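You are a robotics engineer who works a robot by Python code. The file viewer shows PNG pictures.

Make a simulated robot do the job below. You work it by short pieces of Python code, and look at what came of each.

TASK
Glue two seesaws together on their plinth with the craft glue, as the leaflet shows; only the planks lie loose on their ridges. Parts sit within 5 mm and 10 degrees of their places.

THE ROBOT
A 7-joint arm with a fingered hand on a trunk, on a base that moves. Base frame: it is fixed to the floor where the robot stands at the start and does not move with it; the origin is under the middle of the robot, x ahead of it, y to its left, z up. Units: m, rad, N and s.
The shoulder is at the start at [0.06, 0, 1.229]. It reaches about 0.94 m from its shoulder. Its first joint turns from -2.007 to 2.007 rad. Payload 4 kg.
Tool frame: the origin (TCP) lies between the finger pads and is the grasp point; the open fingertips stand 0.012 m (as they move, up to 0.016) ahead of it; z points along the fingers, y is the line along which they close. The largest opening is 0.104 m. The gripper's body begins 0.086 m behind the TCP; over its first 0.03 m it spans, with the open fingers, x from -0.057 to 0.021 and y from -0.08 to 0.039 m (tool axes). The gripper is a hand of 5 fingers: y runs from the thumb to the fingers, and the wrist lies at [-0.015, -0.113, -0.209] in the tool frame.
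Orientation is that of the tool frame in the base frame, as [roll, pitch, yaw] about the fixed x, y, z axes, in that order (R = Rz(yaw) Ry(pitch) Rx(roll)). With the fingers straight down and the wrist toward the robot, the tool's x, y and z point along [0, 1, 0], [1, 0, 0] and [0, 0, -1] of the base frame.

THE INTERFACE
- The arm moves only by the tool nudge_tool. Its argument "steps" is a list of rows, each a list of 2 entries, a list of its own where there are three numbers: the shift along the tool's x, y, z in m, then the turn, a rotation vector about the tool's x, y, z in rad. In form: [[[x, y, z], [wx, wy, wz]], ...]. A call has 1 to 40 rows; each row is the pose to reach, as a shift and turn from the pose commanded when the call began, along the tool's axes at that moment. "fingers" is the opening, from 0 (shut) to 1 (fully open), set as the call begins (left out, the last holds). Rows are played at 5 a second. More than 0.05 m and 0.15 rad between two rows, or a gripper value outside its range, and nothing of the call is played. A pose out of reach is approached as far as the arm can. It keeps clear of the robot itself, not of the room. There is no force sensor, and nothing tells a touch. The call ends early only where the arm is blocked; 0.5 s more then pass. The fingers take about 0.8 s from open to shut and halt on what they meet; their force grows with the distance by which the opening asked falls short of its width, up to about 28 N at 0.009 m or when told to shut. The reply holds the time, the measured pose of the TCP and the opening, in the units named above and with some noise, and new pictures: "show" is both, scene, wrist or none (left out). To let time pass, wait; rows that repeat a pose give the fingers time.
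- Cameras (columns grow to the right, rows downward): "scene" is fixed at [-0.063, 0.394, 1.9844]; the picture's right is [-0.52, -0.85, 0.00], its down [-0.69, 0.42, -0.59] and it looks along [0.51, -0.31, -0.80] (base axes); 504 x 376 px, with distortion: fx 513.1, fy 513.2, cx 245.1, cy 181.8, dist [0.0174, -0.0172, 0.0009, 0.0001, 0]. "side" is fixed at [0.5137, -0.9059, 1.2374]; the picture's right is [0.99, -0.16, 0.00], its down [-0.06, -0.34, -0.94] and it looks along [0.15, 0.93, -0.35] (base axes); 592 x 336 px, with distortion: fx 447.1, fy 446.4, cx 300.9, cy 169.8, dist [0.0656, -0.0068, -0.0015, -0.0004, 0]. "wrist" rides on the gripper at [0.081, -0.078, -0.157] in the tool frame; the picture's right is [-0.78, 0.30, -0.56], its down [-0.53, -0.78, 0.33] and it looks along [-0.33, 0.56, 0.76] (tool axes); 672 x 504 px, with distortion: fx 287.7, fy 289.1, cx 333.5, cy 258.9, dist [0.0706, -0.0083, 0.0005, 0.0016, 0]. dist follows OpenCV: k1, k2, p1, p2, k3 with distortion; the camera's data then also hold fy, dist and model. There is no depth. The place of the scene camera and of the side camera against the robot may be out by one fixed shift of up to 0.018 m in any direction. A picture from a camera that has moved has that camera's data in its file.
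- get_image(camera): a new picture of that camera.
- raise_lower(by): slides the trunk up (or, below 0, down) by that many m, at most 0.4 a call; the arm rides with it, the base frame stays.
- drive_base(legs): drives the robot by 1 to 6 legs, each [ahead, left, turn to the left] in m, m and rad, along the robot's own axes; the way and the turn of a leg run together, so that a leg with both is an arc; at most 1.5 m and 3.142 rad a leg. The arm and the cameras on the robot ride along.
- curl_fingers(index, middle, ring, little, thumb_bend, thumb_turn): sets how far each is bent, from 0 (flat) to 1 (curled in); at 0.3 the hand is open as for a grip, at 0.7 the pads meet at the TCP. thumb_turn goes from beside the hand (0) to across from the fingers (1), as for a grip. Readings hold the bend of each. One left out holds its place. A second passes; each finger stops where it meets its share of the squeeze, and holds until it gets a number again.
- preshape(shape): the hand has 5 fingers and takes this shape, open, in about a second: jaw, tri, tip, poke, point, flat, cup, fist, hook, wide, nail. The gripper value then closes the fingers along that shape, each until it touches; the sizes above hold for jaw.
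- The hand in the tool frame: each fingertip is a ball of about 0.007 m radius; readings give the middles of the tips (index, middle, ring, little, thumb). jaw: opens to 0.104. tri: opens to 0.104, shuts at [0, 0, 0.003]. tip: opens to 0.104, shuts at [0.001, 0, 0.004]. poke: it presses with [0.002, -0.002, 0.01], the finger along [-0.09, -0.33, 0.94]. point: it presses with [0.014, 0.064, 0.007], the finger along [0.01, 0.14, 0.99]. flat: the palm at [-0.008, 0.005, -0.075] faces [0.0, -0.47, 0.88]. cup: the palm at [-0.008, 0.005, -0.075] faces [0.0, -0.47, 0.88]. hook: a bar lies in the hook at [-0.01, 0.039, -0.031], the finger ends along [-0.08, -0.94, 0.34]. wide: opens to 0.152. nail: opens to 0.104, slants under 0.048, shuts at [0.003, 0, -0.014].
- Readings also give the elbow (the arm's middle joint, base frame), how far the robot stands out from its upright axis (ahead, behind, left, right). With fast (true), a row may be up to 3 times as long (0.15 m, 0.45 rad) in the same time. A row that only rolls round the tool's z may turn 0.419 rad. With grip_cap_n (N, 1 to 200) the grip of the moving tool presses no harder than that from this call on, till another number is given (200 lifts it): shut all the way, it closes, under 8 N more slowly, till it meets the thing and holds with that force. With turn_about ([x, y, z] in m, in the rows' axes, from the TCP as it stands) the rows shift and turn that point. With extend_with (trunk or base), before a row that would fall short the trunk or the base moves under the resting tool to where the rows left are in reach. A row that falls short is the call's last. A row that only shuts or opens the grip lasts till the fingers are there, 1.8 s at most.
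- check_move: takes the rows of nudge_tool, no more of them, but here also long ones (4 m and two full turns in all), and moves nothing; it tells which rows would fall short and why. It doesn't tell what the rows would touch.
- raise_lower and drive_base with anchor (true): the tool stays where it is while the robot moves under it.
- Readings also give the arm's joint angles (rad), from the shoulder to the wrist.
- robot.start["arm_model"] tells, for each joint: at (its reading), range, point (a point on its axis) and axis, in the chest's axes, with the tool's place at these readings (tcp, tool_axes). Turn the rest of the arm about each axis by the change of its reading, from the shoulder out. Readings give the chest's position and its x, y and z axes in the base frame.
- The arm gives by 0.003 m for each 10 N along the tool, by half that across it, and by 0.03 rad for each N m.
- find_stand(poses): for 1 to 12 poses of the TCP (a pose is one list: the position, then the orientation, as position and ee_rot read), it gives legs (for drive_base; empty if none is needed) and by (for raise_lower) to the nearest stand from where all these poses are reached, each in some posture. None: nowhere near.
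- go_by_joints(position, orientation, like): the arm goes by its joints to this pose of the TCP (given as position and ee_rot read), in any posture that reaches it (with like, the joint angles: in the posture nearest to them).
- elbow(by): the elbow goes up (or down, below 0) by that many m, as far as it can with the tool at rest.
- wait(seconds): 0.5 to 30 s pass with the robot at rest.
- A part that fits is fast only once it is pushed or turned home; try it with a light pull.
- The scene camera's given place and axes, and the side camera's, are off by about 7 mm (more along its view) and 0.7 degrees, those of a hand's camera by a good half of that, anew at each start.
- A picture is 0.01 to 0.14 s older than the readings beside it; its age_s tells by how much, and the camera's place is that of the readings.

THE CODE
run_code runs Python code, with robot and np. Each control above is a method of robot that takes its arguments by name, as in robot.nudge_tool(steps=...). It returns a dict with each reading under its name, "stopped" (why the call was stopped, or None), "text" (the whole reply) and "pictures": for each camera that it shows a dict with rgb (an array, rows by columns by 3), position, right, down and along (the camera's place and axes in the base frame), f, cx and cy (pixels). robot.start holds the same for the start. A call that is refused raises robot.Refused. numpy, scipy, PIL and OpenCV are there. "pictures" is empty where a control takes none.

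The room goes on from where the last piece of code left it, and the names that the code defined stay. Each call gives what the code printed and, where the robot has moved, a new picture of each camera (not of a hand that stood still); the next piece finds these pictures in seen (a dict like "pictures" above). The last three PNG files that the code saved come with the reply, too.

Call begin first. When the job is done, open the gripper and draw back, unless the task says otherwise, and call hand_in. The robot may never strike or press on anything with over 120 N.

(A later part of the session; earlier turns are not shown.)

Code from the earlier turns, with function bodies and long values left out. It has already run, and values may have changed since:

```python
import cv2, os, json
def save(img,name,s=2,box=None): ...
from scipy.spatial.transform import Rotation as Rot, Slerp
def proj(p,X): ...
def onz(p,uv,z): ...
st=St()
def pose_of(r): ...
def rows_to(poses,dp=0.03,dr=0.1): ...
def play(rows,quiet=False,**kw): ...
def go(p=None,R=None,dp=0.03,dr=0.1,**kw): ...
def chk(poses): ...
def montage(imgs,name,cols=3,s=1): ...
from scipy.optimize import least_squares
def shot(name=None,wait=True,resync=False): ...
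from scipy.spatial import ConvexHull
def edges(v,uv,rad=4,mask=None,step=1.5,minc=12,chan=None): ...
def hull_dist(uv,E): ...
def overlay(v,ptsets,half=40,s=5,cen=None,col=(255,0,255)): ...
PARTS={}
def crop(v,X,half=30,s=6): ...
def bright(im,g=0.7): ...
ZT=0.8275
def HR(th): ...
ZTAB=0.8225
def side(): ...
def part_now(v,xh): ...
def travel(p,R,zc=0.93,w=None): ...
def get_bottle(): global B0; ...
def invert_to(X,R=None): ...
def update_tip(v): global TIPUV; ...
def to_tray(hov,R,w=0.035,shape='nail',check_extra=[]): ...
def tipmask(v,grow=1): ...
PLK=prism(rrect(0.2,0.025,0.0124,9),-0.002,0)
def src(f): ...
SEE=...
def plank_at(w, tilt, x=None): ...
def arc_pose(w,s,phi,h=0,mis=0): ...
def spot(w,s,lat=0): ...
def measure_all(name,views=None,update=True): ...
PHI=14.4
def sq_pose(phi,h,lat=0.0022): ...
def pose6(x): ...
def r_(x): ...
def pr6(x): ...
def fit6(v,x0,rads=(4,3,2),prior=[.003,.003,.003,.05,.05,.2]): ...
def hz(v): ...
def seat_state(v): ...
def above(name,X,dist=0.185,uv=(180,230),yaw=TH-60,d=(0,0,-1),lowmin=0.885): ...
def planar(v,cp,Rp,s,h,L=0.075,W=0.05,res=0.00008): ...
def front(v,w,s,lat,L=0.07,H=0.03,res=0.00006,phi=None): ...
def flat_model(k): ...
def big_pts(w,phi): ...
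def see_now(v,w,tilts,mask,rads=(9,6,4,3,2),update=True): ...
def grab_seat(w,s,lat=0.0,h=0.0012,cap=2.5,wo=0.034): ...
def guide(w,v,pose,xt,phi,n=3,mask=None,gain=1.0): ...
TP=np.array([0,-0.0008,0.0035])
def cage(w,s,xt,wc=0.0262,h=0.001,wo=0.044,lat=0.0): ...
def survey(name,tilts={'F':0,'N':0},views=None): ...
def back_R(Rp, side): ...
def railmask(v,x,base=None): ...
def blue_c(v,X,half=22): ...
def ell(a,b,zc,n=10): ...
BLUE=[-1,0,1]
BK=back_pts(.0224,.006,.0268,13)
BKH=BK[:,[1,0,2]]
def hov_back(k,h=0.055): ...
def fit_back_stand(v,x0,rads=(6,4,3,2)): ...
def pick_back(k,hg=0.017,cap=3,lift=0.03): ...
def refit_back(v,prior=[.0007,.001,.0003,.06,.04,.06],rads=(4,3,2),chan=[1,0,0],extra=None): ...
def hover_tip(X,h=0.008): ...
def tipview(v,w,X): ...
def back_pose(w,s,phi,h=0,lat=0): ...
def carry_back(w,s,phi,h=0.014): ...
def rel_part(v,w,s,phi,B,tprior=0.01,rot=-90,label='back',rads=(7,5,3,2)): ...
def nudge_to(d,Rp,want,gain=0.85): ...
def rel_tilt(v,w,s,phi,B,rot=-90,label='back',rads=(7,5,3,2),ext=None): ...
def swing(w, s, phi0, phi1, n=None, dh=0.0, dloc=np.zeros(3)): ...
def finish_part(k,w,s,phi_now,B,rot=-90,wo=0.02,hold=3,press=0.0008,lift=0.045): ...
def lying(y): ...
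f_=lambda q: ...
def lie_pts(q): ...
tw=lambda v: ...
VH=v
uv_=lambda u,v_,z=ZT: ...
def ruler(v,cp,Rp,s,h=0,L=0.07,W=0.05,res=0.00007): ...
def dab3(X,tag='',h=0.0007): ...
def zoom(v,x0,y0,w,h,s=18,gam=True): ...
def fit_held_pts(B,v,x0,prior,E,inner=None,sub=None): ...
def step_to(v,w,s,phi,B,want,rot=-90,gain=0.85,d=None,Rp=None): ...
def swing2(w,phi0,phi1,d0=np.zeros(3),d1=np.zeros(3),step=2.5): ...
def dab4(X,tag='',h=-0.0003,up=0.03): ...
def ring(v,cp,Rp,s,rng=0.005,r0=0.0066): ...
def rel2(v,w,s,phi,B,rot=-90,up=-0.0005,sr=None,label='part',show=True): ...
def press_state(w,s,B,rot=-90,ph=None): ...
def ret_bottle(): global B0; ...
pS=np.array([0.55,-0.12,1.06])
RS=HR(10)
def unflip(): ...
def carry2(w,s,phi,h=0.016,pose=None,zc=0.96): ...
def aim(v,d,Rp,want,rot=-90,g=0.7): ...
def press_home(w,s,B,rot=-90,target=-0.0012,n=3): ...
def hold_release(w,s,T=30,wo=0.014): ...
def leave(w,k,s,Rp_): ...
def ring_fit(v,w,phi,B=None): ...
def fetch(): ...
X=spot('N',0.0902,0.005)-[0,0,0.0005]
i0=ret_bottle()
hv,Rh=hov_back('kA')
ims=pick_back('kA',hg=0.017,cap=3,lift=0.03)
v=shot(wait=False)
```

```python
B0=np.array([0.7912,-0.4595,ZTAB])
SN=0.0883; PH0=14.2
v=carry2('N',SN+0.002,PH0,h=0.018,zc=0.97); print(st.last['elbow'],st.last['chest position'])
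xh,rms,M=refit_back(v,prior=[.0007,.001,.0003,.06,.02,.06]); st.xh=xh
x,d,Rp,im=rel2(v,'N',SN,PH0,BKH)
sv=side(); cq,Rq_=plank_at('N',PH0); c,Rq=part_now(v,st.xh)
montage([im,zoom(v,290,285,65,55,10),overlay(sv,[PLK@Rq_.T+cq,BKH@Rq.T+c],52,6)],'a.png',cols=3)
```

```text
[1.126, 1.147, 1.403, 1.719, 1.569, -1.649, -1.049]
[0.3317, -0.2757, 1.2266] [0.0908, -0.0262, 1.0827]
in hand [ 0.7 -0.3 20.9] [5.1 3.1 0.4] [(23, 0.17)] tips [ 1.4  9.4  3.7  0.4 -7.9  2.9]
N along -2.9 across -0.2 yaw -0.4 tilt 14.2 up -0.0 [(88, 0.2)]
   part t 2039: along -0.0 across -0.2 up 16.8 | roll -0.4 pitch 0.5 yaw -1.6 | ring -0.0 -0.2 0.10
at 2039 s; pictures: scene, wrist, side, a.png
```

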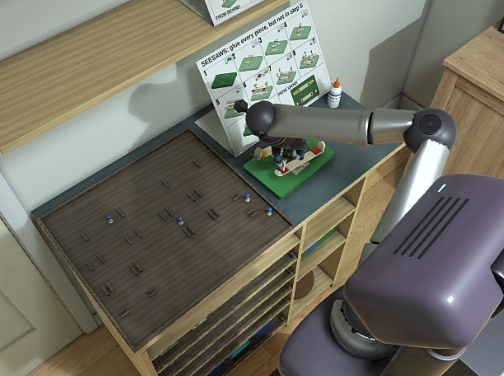

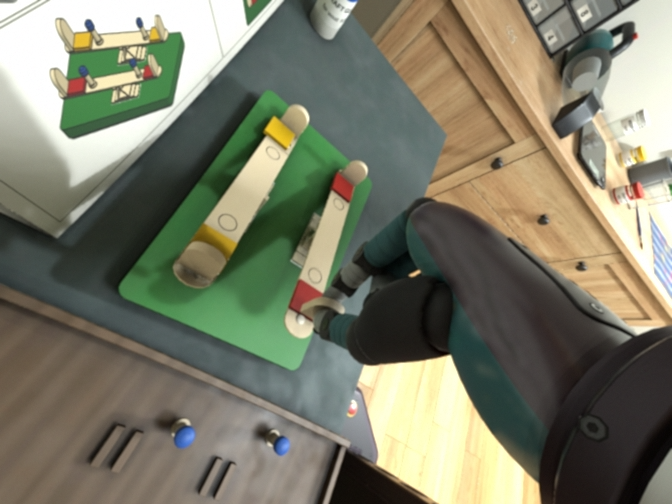

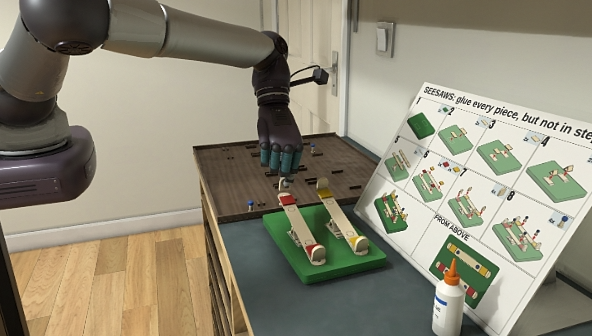

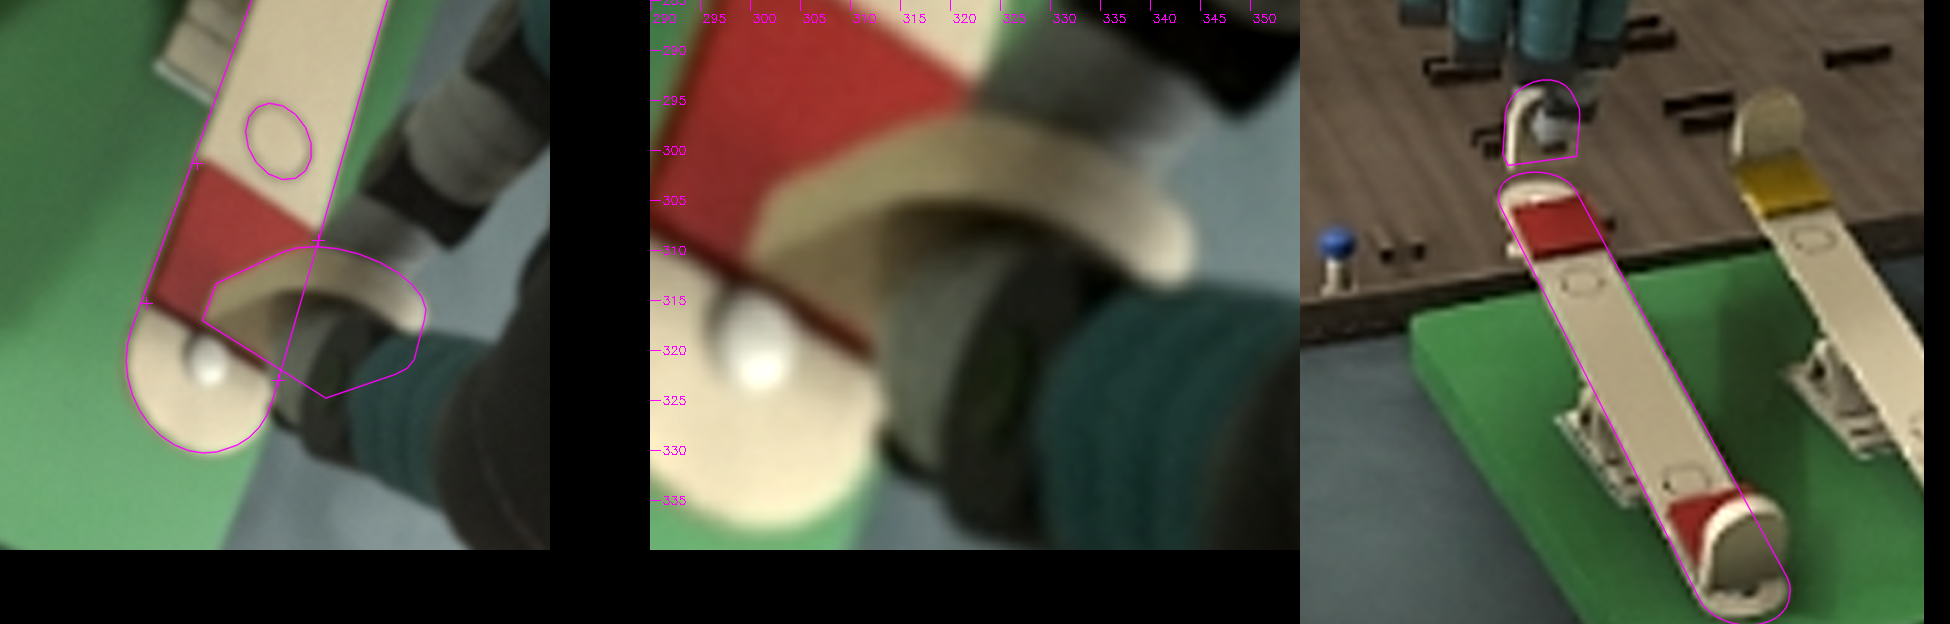

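```python
SEE['N']['x'][:3]=[-0.0027,0.0,np.radians(-0.4)]
v=aim(v,d,Rp,[0.002,0,0.007]); x,d,Rp,i0=rel2(v,'N',SN,PH0,BKH)
v=nudge_to(d,Rp,[0.0012,0,0.0022]); v=shot(); x,d,Rp,i1=rel2(v,'N',SN,PH0,BKH)
assert abs(d[0]-0.001)<0.002 and abs(d[1])<0.0025
swing2('N',PH0,-0.85*PHI,d0=[-0.6*(d[0]-0.001),-0.6*d[1],-d[2]],step=3); v=shot(); print(st.last['joint angles'],st.last['chest position'])
x,d,Rp,i2=rel2(v,'N',SN,-0.85*PHI,BKH)
c,Rq=part_now(v,st.xh); X,Rp_=arc_pose('N',SN,-PHI); print('over rest',Rp_.T@(c-X)*1000,'err',Rp_.T@(v['p']-st.p)*1000)
sv=side(); cq,Rq_=plank_at('N',-0.85*PHI)
montage([i0,i1,i2,overlay(sv,[PLK@Rq_.T+cq,BKH@Rq.T+c],46,6)],'a.png',cols=2)
```

```text
N along -2.4 across 0.2 yaw -0.9 tilt 14.2 up -0.0 [(71, 0.11)]
   part t 2040: along 2.4 across -0.0 up 7.1 | roll -0.1 pitch -0.0 yaw 0.2 | ring -0.0 0.4 0.09
N along -2.2 across 0.5 yaw -1.3 tilt 14.2 up -0.0 [(67, 0.21)]
   part t 2042: along 0.2 across -1.0 up 1.5 | roll -0.0 pitch -0.0 yaw 0.6 | ring -0.0 0.8 0.09
[0.756, 1.114, 1.005, 1.803, 1.367, -1.731, -0.668] [0.0911, -0.025, 1.0831]
N along -0.6 across -0.8 yaw -1.3 tilt -12.2 up -0.0 [(76, 0.2)]
   part t 2045: along 0.7 across 0.0 up 1.7 | roll -0.4 pitch 0.3 yaw 0.5 | ring 0.2 0.4 0.07
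over rest [ 2.8644 -0.1744  4.4499] err [2.1455 0.4575 1.0875]
at 2045 s; pictures: scene, wrist, side, a.png
```

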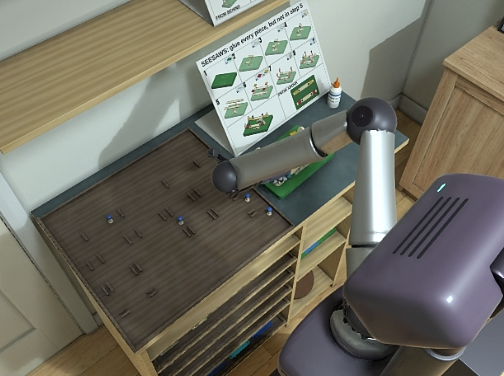

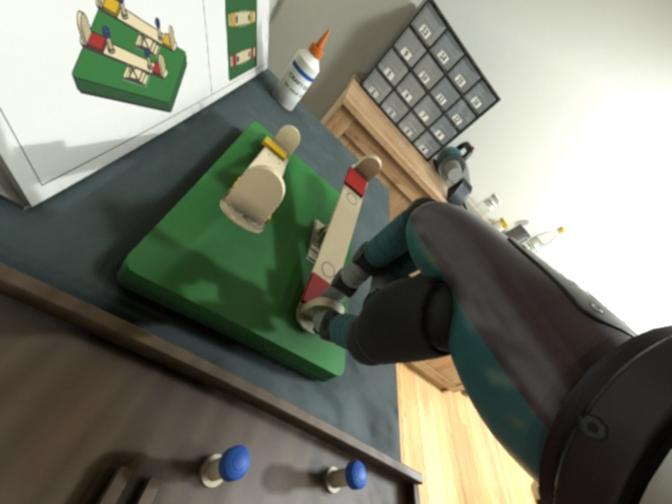

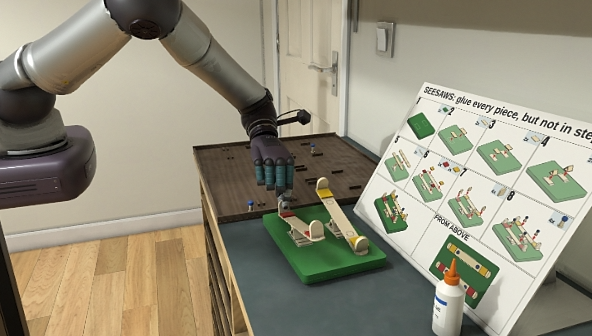

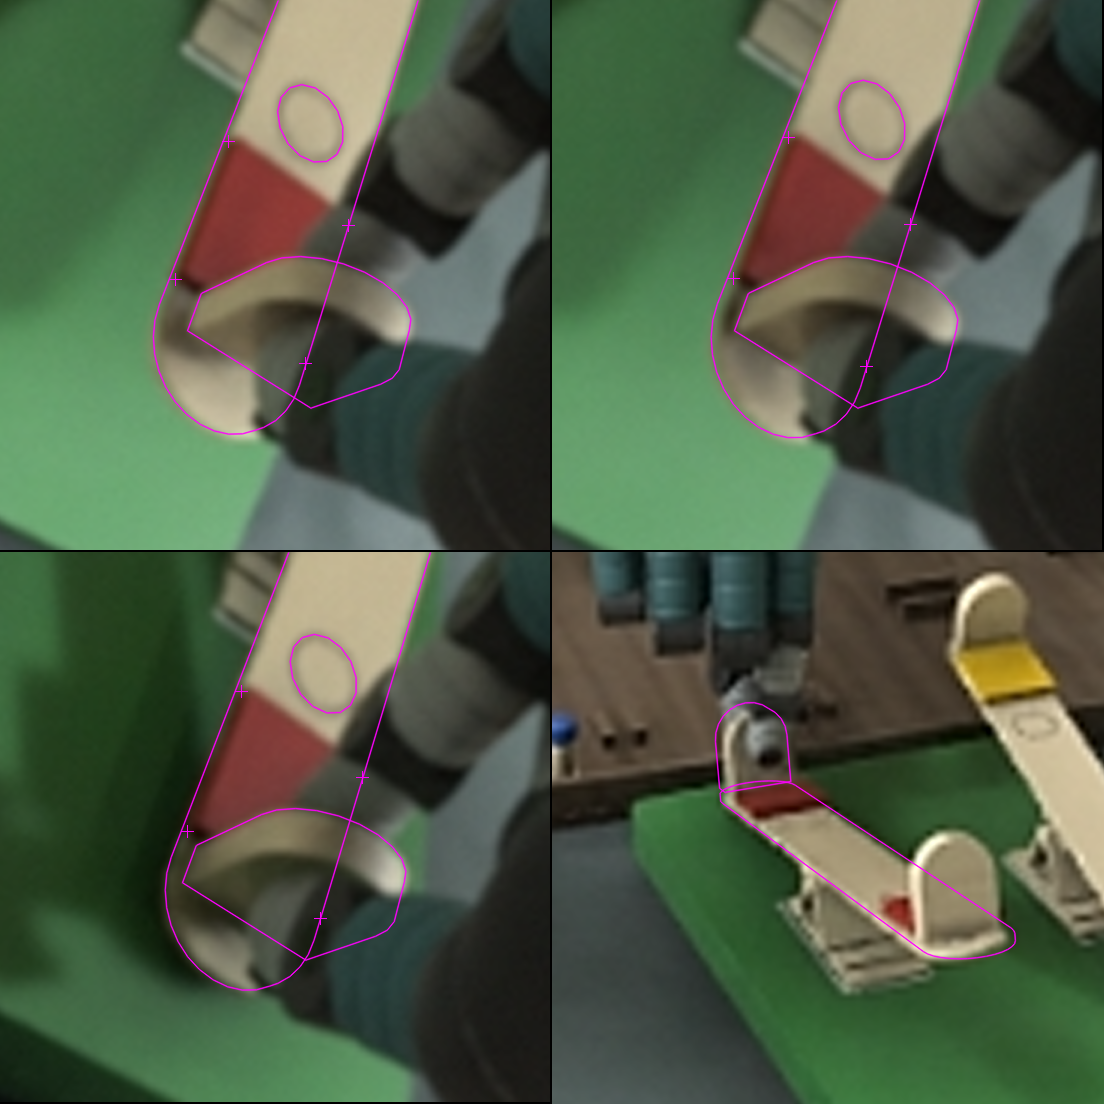

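```python
def patch_shift(va,vb,box=(310,295,347,314)):
    a=va['rgb'][box[1]:box[3],box[0]:box[2],0].astype('f4'); b=vb['rgb'][box[1]-6:box[3]+6,box[0]-6:box[2]+6,0].astype('f4')
    a=cv2.resize(a,None,fx=5,fy=5,interpolation=cv2.INTER_CUBIC); b=cv2.resize(b,None,fx=5,fy=5,interpolation=cv2.INTER_CUBIC)
    r=cv2.matchTemplate(b,a,cv2.TM_CCOEFF_NORMED); j,i=np.unravel_index(r.argmax(),r.shape); return np.array([i/5-6,j/5-6]),float(r.max())
def press_home(w,s,B,vref,rot=-90,target=-0.0014,n=5,box=(310,295,347,314),thr=1.2):
    ims=[]
    for i in range(n):
        v,d,h,Rp_,im=press_state(w,s,B,rot); ims.append(zoom(v,285,285,65,60,8)); sh,q_=patch_shift(vref,v,box); print('   shift px',sh,round(q_,2))
        if h[2]<target+0.0004 or np.linalg.norm(sh)>=thr or i==n-1: break
        go(st.p-Rp_[:,2]*min(h[2]-target,0.001),quiet=True)
    return v,Rp_,ims+[im]
vref=v
swing2('N',-0.85*PHI,-PHI,d1=[-0.0003,0,0.0003])
v,Rp_,ims=press_home('N',SN,BKH,vref)
sv=side(); cq,Rq_=plank_at('N',-PHI)
montage(ims+[overlay(sv,[PLK@Rq_.T+cq],44,6)],'a.png',cols=3)
```

```text
N along -1.4 across -0.4 yaw -0.7 tilt -14.4 up -0.0 [(72, 0.13)]
   part t 2047: along 1.0 across 0.6 up 1.7 | roll -0.2 pitch 0.2 yaw -0.1 | ring 0.4 0.2 0.07
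   over rest [ 2.8 -0.4  1.2] err [2.2 0.2 0.8] tips [ 1.4  9.4  3.7  0.4 -7.9  2.9]
   shift px [0.4 0. ] 1.0
N along -1.8 across -0.8 yaw -0.8 tilt -14.4 up -0.0 [(70, 0.1)]
   part t 2048: along 0.7 across 0.6 up 0.3 | roll -0.3 pitch 0.2 yaw 0.0 | ring 0.6 0.2 0.07
   over rest [ 2.3 -0.1 -0.2] err [1.7 0.5 0.4] tips [ 1.4  9.4  3.7  0.4 -7.9  2.9]
   shift px [ 1.2 -0.4] 0.99
at 2048 s; pictures: scene, wrist, side, a.png
```

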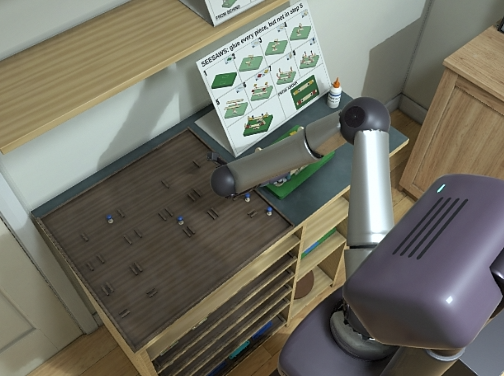

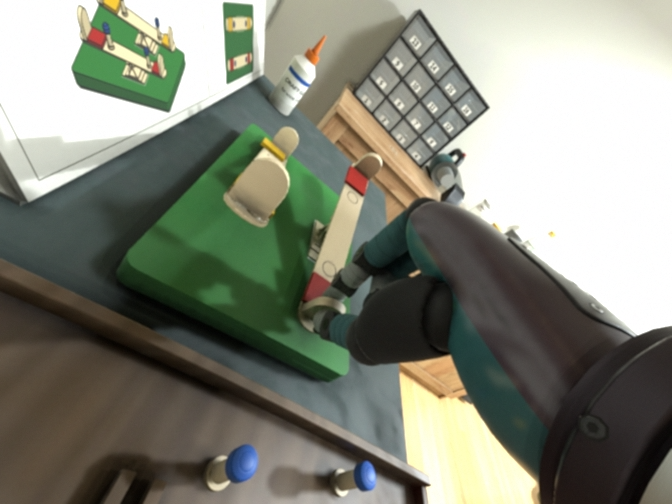

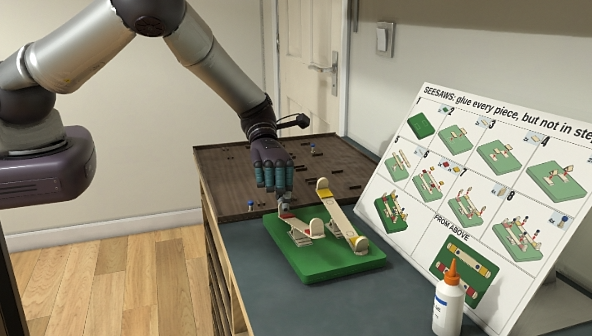

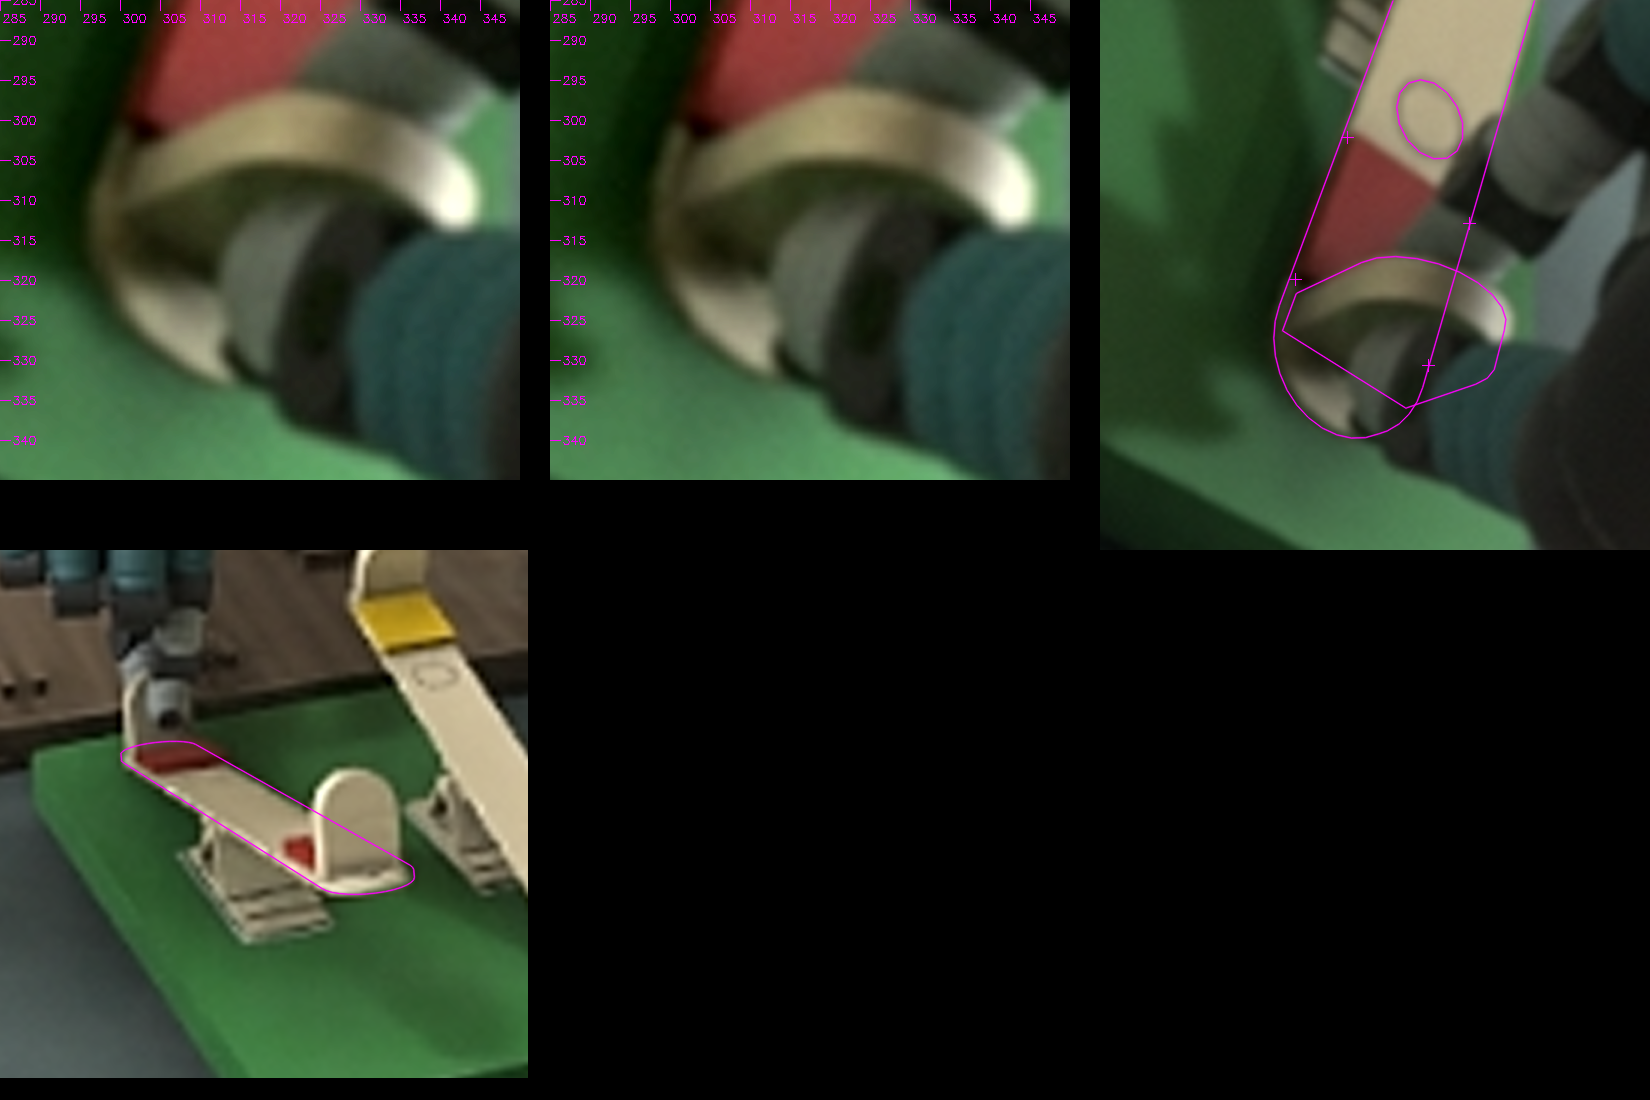

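```python
vb=hold_release('N',SN)
```

```text
at 2080 s; pictures: scene, wrist, side, a.png
```

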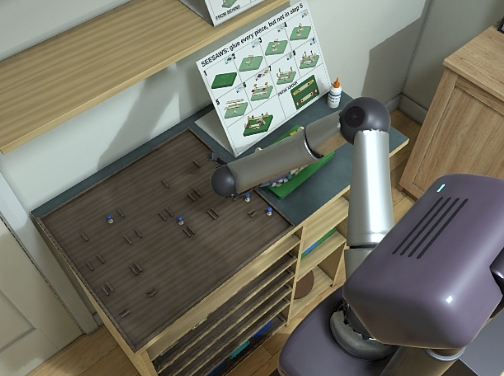

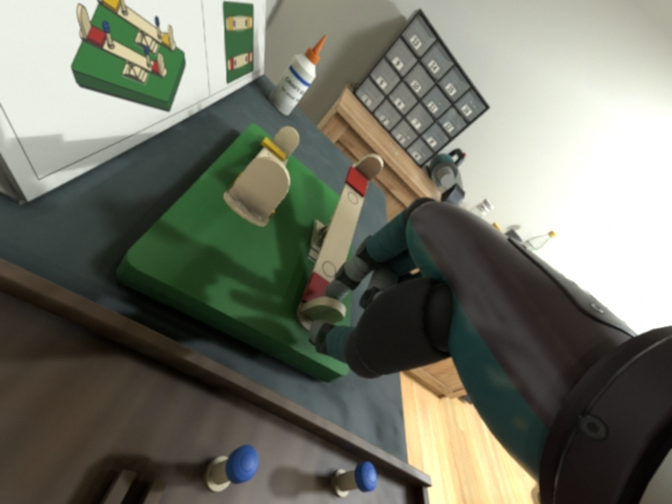

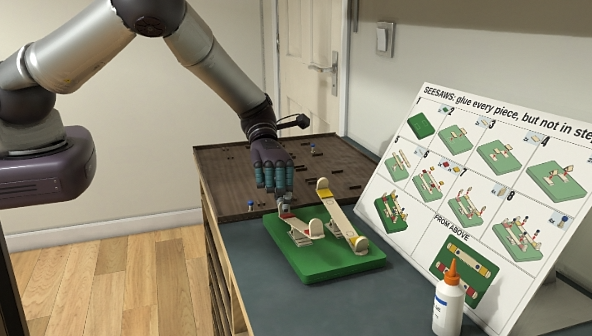

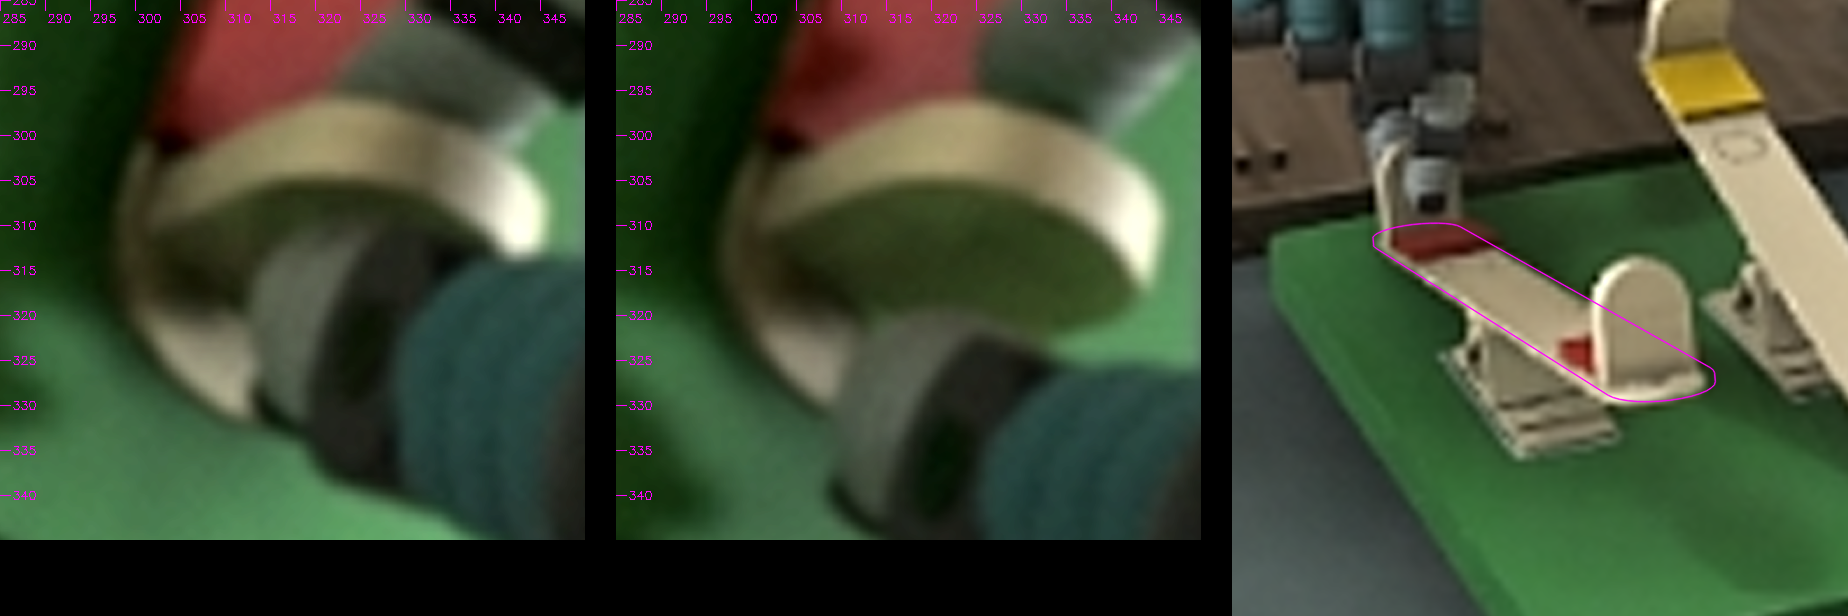

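```python
v0=vb
v1=leave('N','kA',0.089,Rp_); SEE['N']['x'][3]=np.radians(-PHI)
st.last=robot.wait(seconds=2); v1=shot(resync=True)
x,cp,Rp,rs=ring_fit(v1,'N',-14); xf_,cf,Rf,rsf=ring_fit(v1,'F',13.6)
i0=overlay(v1,[(BK+[0.089,0,0])@Rp.T+cp,PLK@Rp.T+cp],40,8,cen=proj(v1,cp+Rp[:,0]*.085)[0])
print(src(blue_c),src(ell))
XH=np.array([0.6567,0.1583,ZT])
montage([i0,zoom(VH,55,0,260,110,4,gam=False)],'a.png',cols=2)
```

```text
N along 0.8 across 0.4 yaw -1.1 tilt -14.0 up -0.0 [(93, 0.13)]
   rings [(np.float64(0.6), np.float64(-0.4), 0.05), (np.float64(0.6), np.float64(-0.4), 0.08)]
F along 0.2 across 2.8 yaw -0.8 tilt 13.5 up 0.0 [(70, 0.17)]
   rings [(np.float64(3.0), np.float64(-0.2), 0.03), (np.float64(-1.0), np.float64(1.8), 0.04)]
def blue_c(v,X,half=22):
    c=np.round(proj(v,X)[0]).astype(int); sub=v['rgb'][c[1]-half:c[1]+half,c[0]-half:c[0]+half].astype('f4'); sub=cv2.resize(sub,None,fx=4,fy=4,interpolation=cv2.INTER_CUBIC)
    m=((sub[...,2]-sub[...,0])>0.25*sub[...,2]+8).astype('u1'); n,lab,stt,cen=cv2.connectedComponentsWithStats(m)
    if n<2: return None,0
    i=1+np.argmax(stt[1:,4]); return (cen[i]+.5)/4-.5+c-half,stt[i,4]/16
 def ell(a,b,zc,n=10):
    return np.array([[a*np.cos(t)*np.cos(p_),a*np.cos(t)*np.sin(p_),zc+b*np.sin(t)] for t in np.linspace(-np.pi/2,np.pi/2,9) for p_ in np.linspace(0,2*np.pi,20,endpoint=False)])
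at 2091 s; pictures: scene, wrist, side
```

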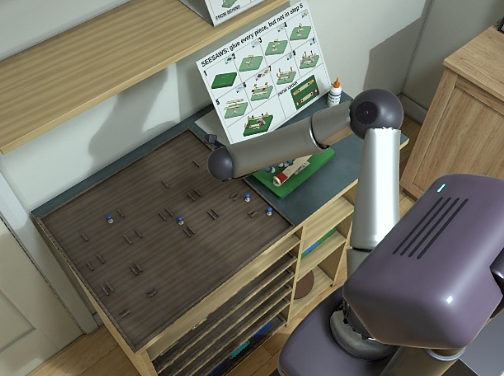

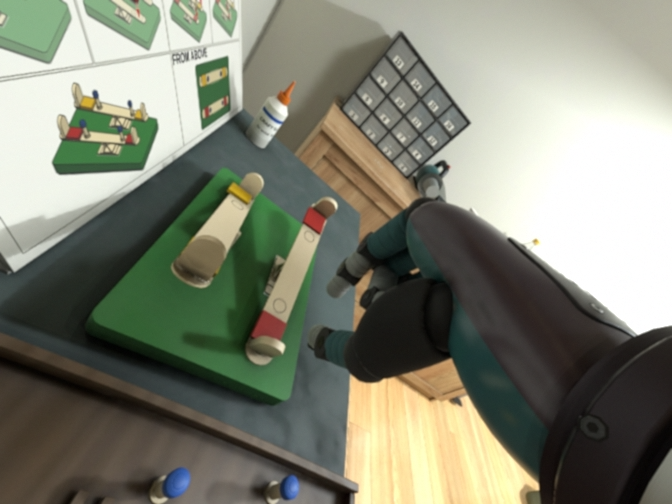

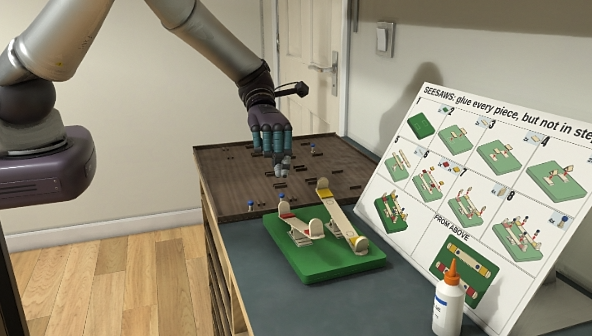

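```python
SEE['N']['x'][:]=[0.0008,0.0005,np.radians(-1.0),np.radians(-14.0),0]
path=[(st.p+[0,0,0.04],st.R),(np.array([0.60,0.0,0.93]),HR(0))]; print(chk(path).split('\n')[0]); play(rows_to(path,0.035,0.13),quiet=True); va=shot(resync=True)
go(np.array([0.66,0.08,0.90]),HR(-5),quiet=True); vb=shot(resync=True); print(st.last['joint angles'])
HP={'hC':np.r_[PARTS['hC'][:2],ZT+.0197],'hD':np.r_[PARTS['hD'][:2],ZT+.0197],'hA':uv_(0.801,0.171,ZT+.0197),'hB':uv_(0.67,0.035,ZT+.0197)}
for k,X in HP.items():
    obs=[]
    for a in (va,vb,v0,v1):
        u=proj(a,X)[0]
        if 25<u[0]<645 and 25<u[1]<479 and (X-a['position'])@a['along']>0:
            c,ar=blue_c(a,X)
            if c is not None and ar>60: obs.append((a,c)); print(k,np.round(u),np.round(c,1),ar, np.round(onz(a,c[None],ZT+.0197)[0],4))
save(zoom(VH,55,0,260,110,6,gam=False),'a.png',1)
montage([bright(crop(va,HP['hB'],30,9)),bright(crop(vb,HP['hB'],30,9)),bright(crop(vb,HP['hA'],30,9))],'b.png',cols=3)
```

```text
every row is in reach
[0.824, 1.014, 1.216, 1.902, 1.306, -0.93, -1.625]
hC [319. 320.] [319.5 320.5] 85.375 [ 0.6241 -0.0355  0.8472]
hC [394. 416.] [395.3 417.4] 199.625 [ 0.6232 -0.037   0.8472]
hC [241. 460.] [242.4 463.9] 912.5 [ 0.6225 -0.0344  0.8472]
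hC [176. 478.] [176.6 482.3] 599.75 [ 0.6223 -0.0337  0.8472]
hD [318. 409.] [318.6 411.8] 232.5 [ 0.5535 -0.0629  0.8472]
hD [364. 473.] [366.1 475.9] 528.6875 [ 0.5532 -0.0607  0.8472]
hB [141. 178.] [138.5 175.4] 258.9375 [0.6545 0.1528 0.8472]
hB [200. 292.] [198.3 288.6] 309.0 [0.6556 0.153  0.8472]
at 2096 s; pictures: scene, wrist, side, a.png, b.png
```

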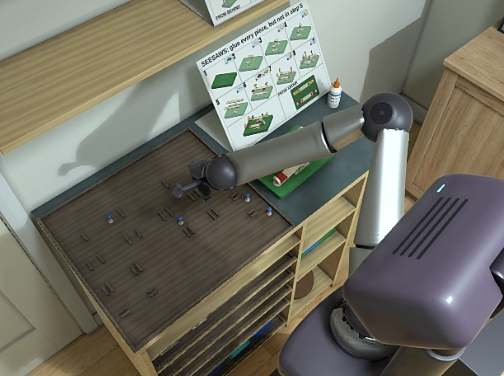

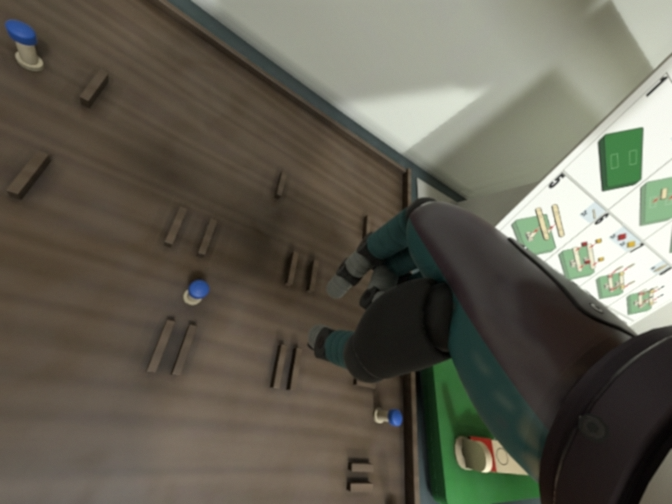

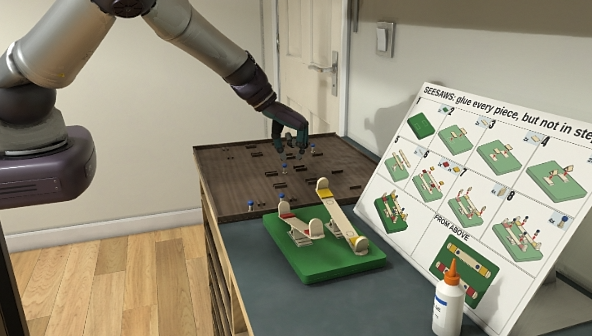

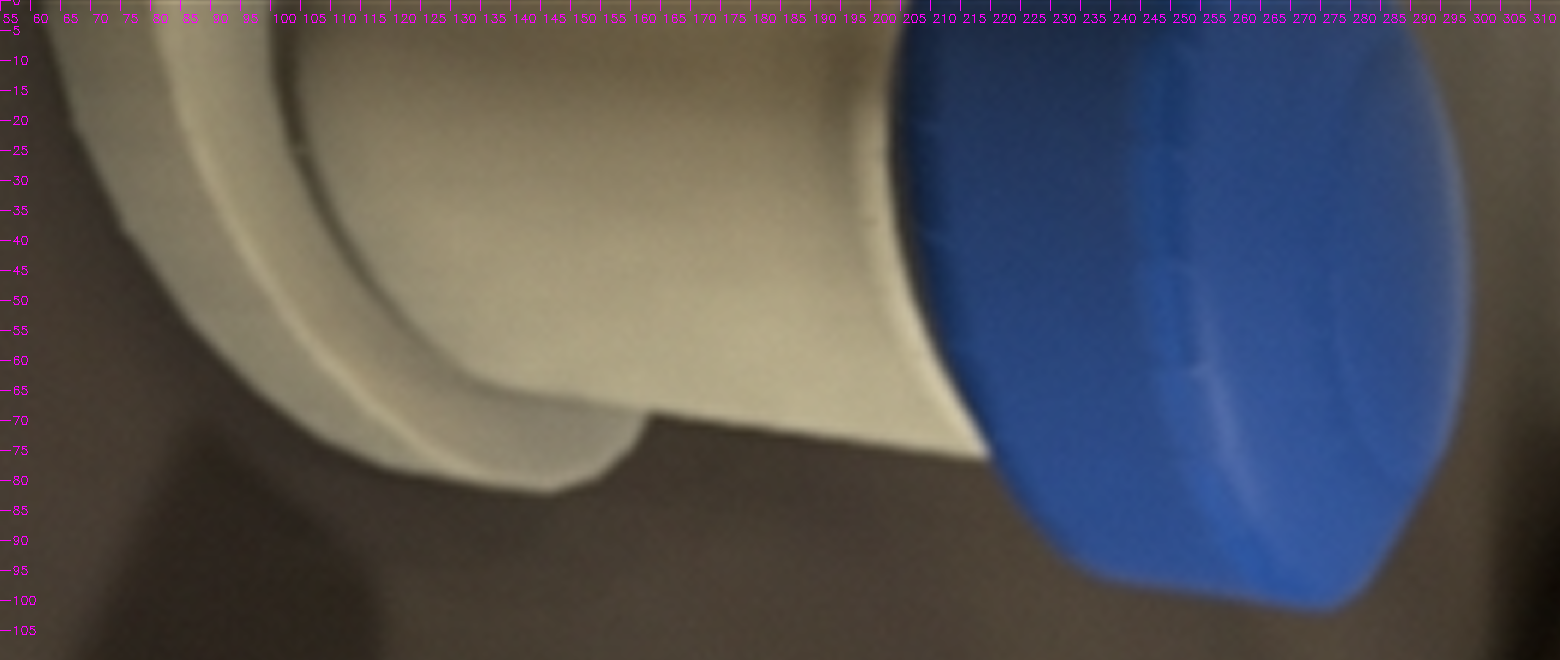

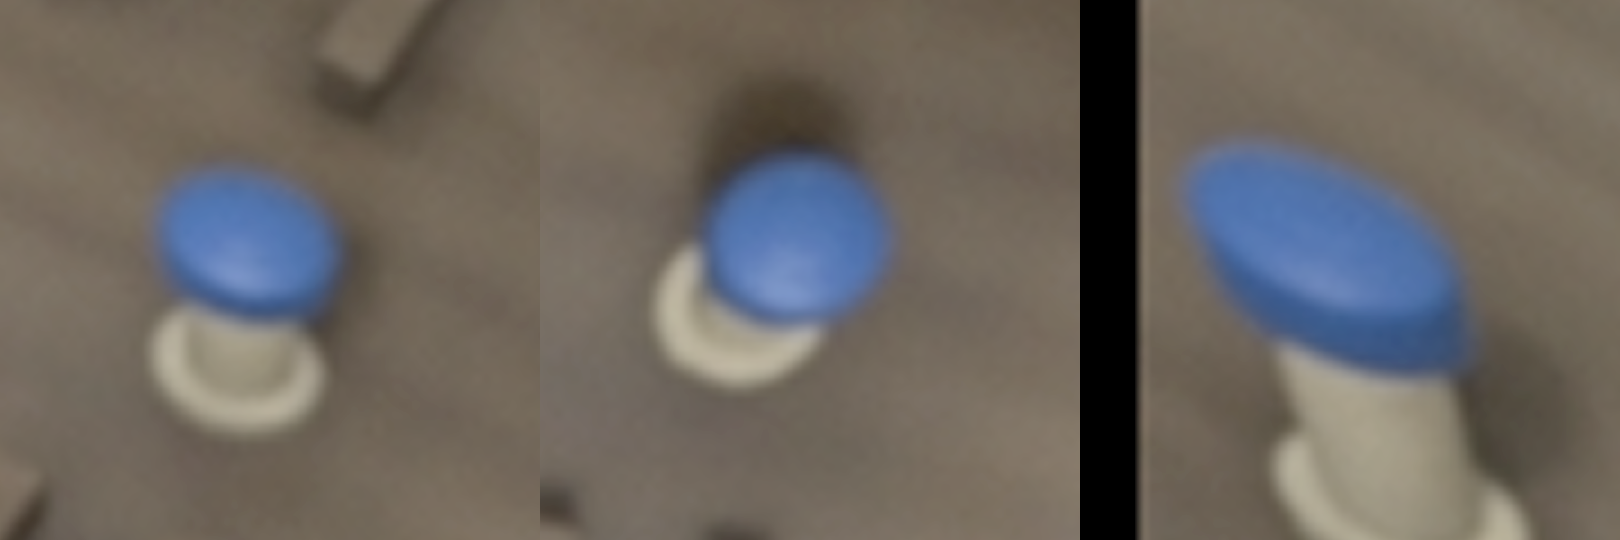

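```python
HP['hB'][:2]=[0.655,0.1529]; HP['hC'][:2]=[0.6235,-0.0355]; HP['hD'][:2]=[0.554,-0.0616]
HP['hA'][:2]=onz(vb,np.array([[21.,33.]]),ZT+.0205)[0][:2]; print(HP['hA'], onz(vb,np.array([[30.,62.]]),ZT+.002)[0])
def cyl(r,z0,z1,n=24): 
    a=np.linspace(0,2*np.pi,n,endpoint=False); return np.vstack([np.c_[r*np.cos(a),r*np.sin(a),0*a+z] for z in (z0,z1)])
def hparts(q):
    rf,hf,rs_,z1,rk,z2,z3=q
    return [cyl(rf,0,hf),cyl(rs_,hf,z1),np.vstack([cyl(rk*0.9,z1,z1),cyl(rk,z1+0.0008,z2),cyl(rk*0.8,z2+0.55*(z3-z2),z2+0.55*(z3-z2)),cyl(rk*0.45,z2+0.9*(z3-z2),z2+0.9*(z3-z2)),[[0,0,z3]]])]
Z=lambda pts: np.array(pts)/6+[55,0]
Ef=Z([(48,20),(80,140),(125,235),(200,335),(290,420),(385,468),(470,485),(550,492),(610,470),(645,425)]); Es_=Z([(660,413),(800,435),(970,457)]); Ek=Z([(1400,20),(1445,130),(1470,260),(1455,420),(1410,520),(1360,595),(1320,612),(1200,595),(1110,578),(1050,530),(1000,470),(935,360),(895,240),(890,100)])
Ef2=Z([(160,20),(190,150),(260,290),(350,395),(440,465)])
def rs_h(y):
    P=hparts(y[2:]); o=np.array([y[0],y[1],ZT]); f=lambda A,E: hull_dist(proj(VH,A+o),E)
    out=[f(P[0],Ef),f(P[1],Es_),f(P[2],Ek),f(cyl(y[2],y[3],y[3]),Ef2)]
    return np.r_[np.concatenate(out)*0.5,(y[:2]-HP['hB'][:2])/0.001,(y[2]-0.0065)/0.0003]
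s_=least_squares(rs_h,[*HP['hB'][:2],.0065,.002,.004,.016,.0064,.021,.024],x_scale=.001); print(np.round(s_.x*1000,2),np.abs(s_.fun).mean())
HQ=s_.x[2:]; HPARTS=hparts(HQ); HD=np.vstack(HPARTS); o=np.array([*s_.x[:2],ZT])
montage([overlay(VH,[P+o for P in HPARTS],130,3,cen=np.array([180,100])),bright(overlay(va,[P+np.r_[HP['hB'][:2],ZT] for P in HPARTS],26,15)),],'a.png',cols=2)
```

```text
[0.7575 0.3072 0.8472] [0.7562 0.3057 0.8295]
[652.68 154.8    6.07   2.44   4.    17.15   5.82  23.07  24.8 ] 0.4788435458400845
at 2096 s; pictures: a.png
```

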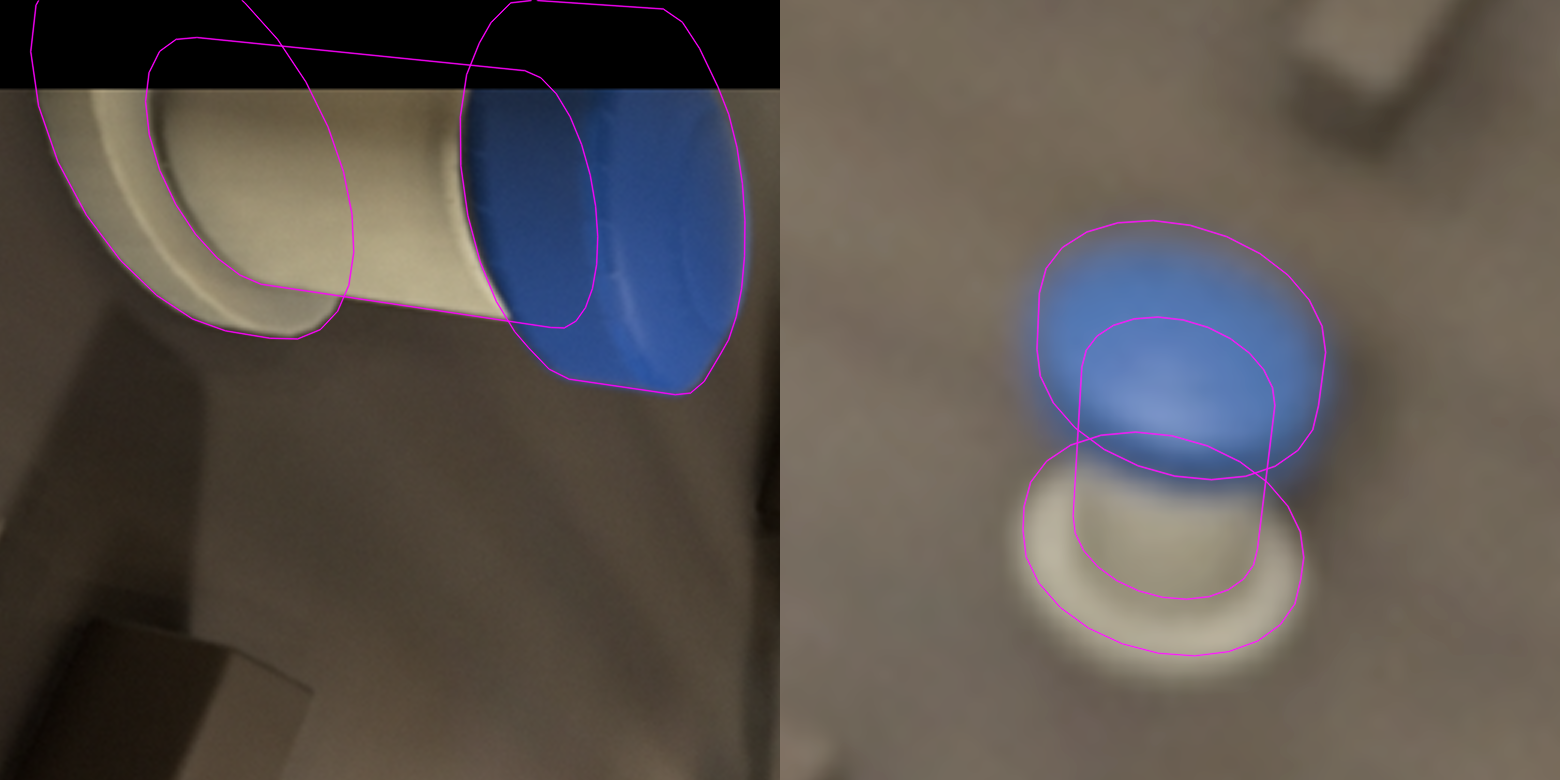

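```python
HQ=np.array([6.35,2.5,4.2,17.5,6.15,23.3,25.0])/1000; HPARTS=hparts(HQ); HD=np.vstack(HPARTS); HFOOT,HSTEM,HKNOB=HPARTS
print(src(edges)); print(BLUE)
def hullmask(v,P,grow=0):
    m=np.zeros((504,672),'u1'); uv=proj(v,P); cv2.fillPoly(m,[np.round(uv[ConvexHull(uv).vertices]).astype(np.int32)],1)
    return cv2.dilate(m,np.ones((2*grow+1,2*grow+1),'u1')) if grow else m
def fit_handle(v,pose,x0,prior,mask,rads=(6,4,3,2),kmask=None,foot=True):
    x=np.array(x0,float); x0=x.copy(); kmask=np.zeros_like(mask) if kmask is None else kmask
    for rad in rads:
        T=lambda P,x: P@pose(x)[1].T+pose(x)[0]
        Ek=edges(v,proj(v,T(HKNOB,x)),rad,mask=kmask,chan=BLUE,minc=8)[0]
        Ef=edges(v,proj(v,T(HFOOT,x)),rad,mask=mask|hullmask(v,T(np.vstack([HSTEM[24:],HKNOB,cyl(.0042,.004,.004)]),x),1),chan=[1,0,0],minc=10)[0] if foot else []
        def res(y):
            r=[hull_dist(proj(v,T(P,y)),E) for P,E in ((HKNOB,Ek),(HFOOT,Ef)) if len(E)]
            return np.concatenate(r+[(y-x0)/np.array(prior)])
        x=least_squares(res,x,loss='soft_l1',f_scale=0.4,x_scale=np.array(prior)).x
    rms=[(len(E),round(float(np.median(hull_dist(proj(v,T(P,x)),E))),2),round(float(np.median(np.abs(hull_dist(proj(v,T(P,x)),E)))),2)) if len(E) else (0,0,0) for P,E in ((HKNOB,Ek),(HFOOT,Ef))]
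    return x,rms,[T(P,x) for P in (HKNOB,HFOOT)]
def fit_hstand(v,X,rads=(7,5,3,2)):
    m=tipmask(v,0); return fit_handle(v,lambda x:(np.array([x[0],x[1],ZT+x[2]]),np.eye(3)),[X[0],X[1],0],[.004,.004,.0007],m,rads,kmask=m)
def hov_h(k,th,h=0.05):
    R=HR(th); return np.array([*HP[k][:2],ZT+h])-R@TP*[1,1,0],R
hv,Rh=hov_h('hB',-30); print(chk([(hv+[0,0,.03],Rh),(hv,Rh),(hv-[0,0,.03],Rh)]).split('\n')[0])
travel(hv,Rh,zc=0.91,w=0.026); v=shot(resync=True)
x,rms,M=fit_hstand(v,HP['hB']); print(x,rms); HP['hB'][:2]=x[:2]
montage([bright(overlay(v,M,30,10))],'a.png',cols=1)
```

```text
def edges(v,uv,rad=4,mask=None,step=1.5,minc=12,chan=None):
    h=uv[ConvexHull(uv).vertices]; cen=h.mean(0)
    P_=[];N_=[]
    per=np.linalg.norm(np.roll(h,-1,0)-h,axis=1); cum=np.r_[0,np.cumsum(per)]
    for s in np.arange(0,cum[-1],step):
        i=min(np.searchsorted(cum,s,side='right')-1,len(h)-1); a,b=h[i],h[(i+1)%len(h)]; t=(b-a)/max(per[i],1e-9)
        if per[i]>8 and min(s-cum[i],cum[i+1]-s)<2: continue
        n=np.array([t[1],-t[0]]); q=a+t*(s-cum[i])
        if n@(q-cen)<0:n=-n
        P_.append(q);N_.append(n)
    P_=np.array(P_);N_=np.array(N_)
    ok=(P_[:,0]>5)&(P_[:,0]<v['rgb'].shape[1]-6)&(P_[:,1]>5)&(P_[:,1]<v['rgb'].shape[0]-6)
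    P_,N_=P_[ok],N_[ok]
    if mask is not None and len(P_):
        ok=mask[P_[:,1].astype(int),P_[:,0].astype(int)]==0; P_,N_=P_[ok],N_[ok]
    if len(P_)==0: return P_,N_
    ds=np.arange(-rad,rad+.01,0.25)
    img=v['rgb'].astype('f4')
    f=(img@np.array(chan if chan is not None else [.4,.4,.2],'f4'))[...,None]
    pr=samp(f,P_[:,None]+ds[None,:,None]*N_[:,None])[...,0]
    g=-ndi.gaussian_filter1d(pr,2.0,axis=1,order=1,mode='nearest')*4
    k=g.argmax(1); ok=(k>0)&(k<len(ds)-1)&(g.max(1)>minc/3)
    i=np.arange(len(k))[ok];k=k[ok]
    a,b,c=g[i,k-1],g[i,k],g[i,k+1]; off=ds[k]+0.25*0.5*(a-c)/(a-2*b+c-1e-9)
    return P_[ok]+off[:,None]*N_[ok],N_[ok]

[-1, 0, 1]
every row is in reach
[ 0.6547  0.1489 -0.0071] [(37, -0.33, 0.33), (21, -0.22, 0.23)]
at 2099 s; pictures: scene, wrist, side, a.png
```

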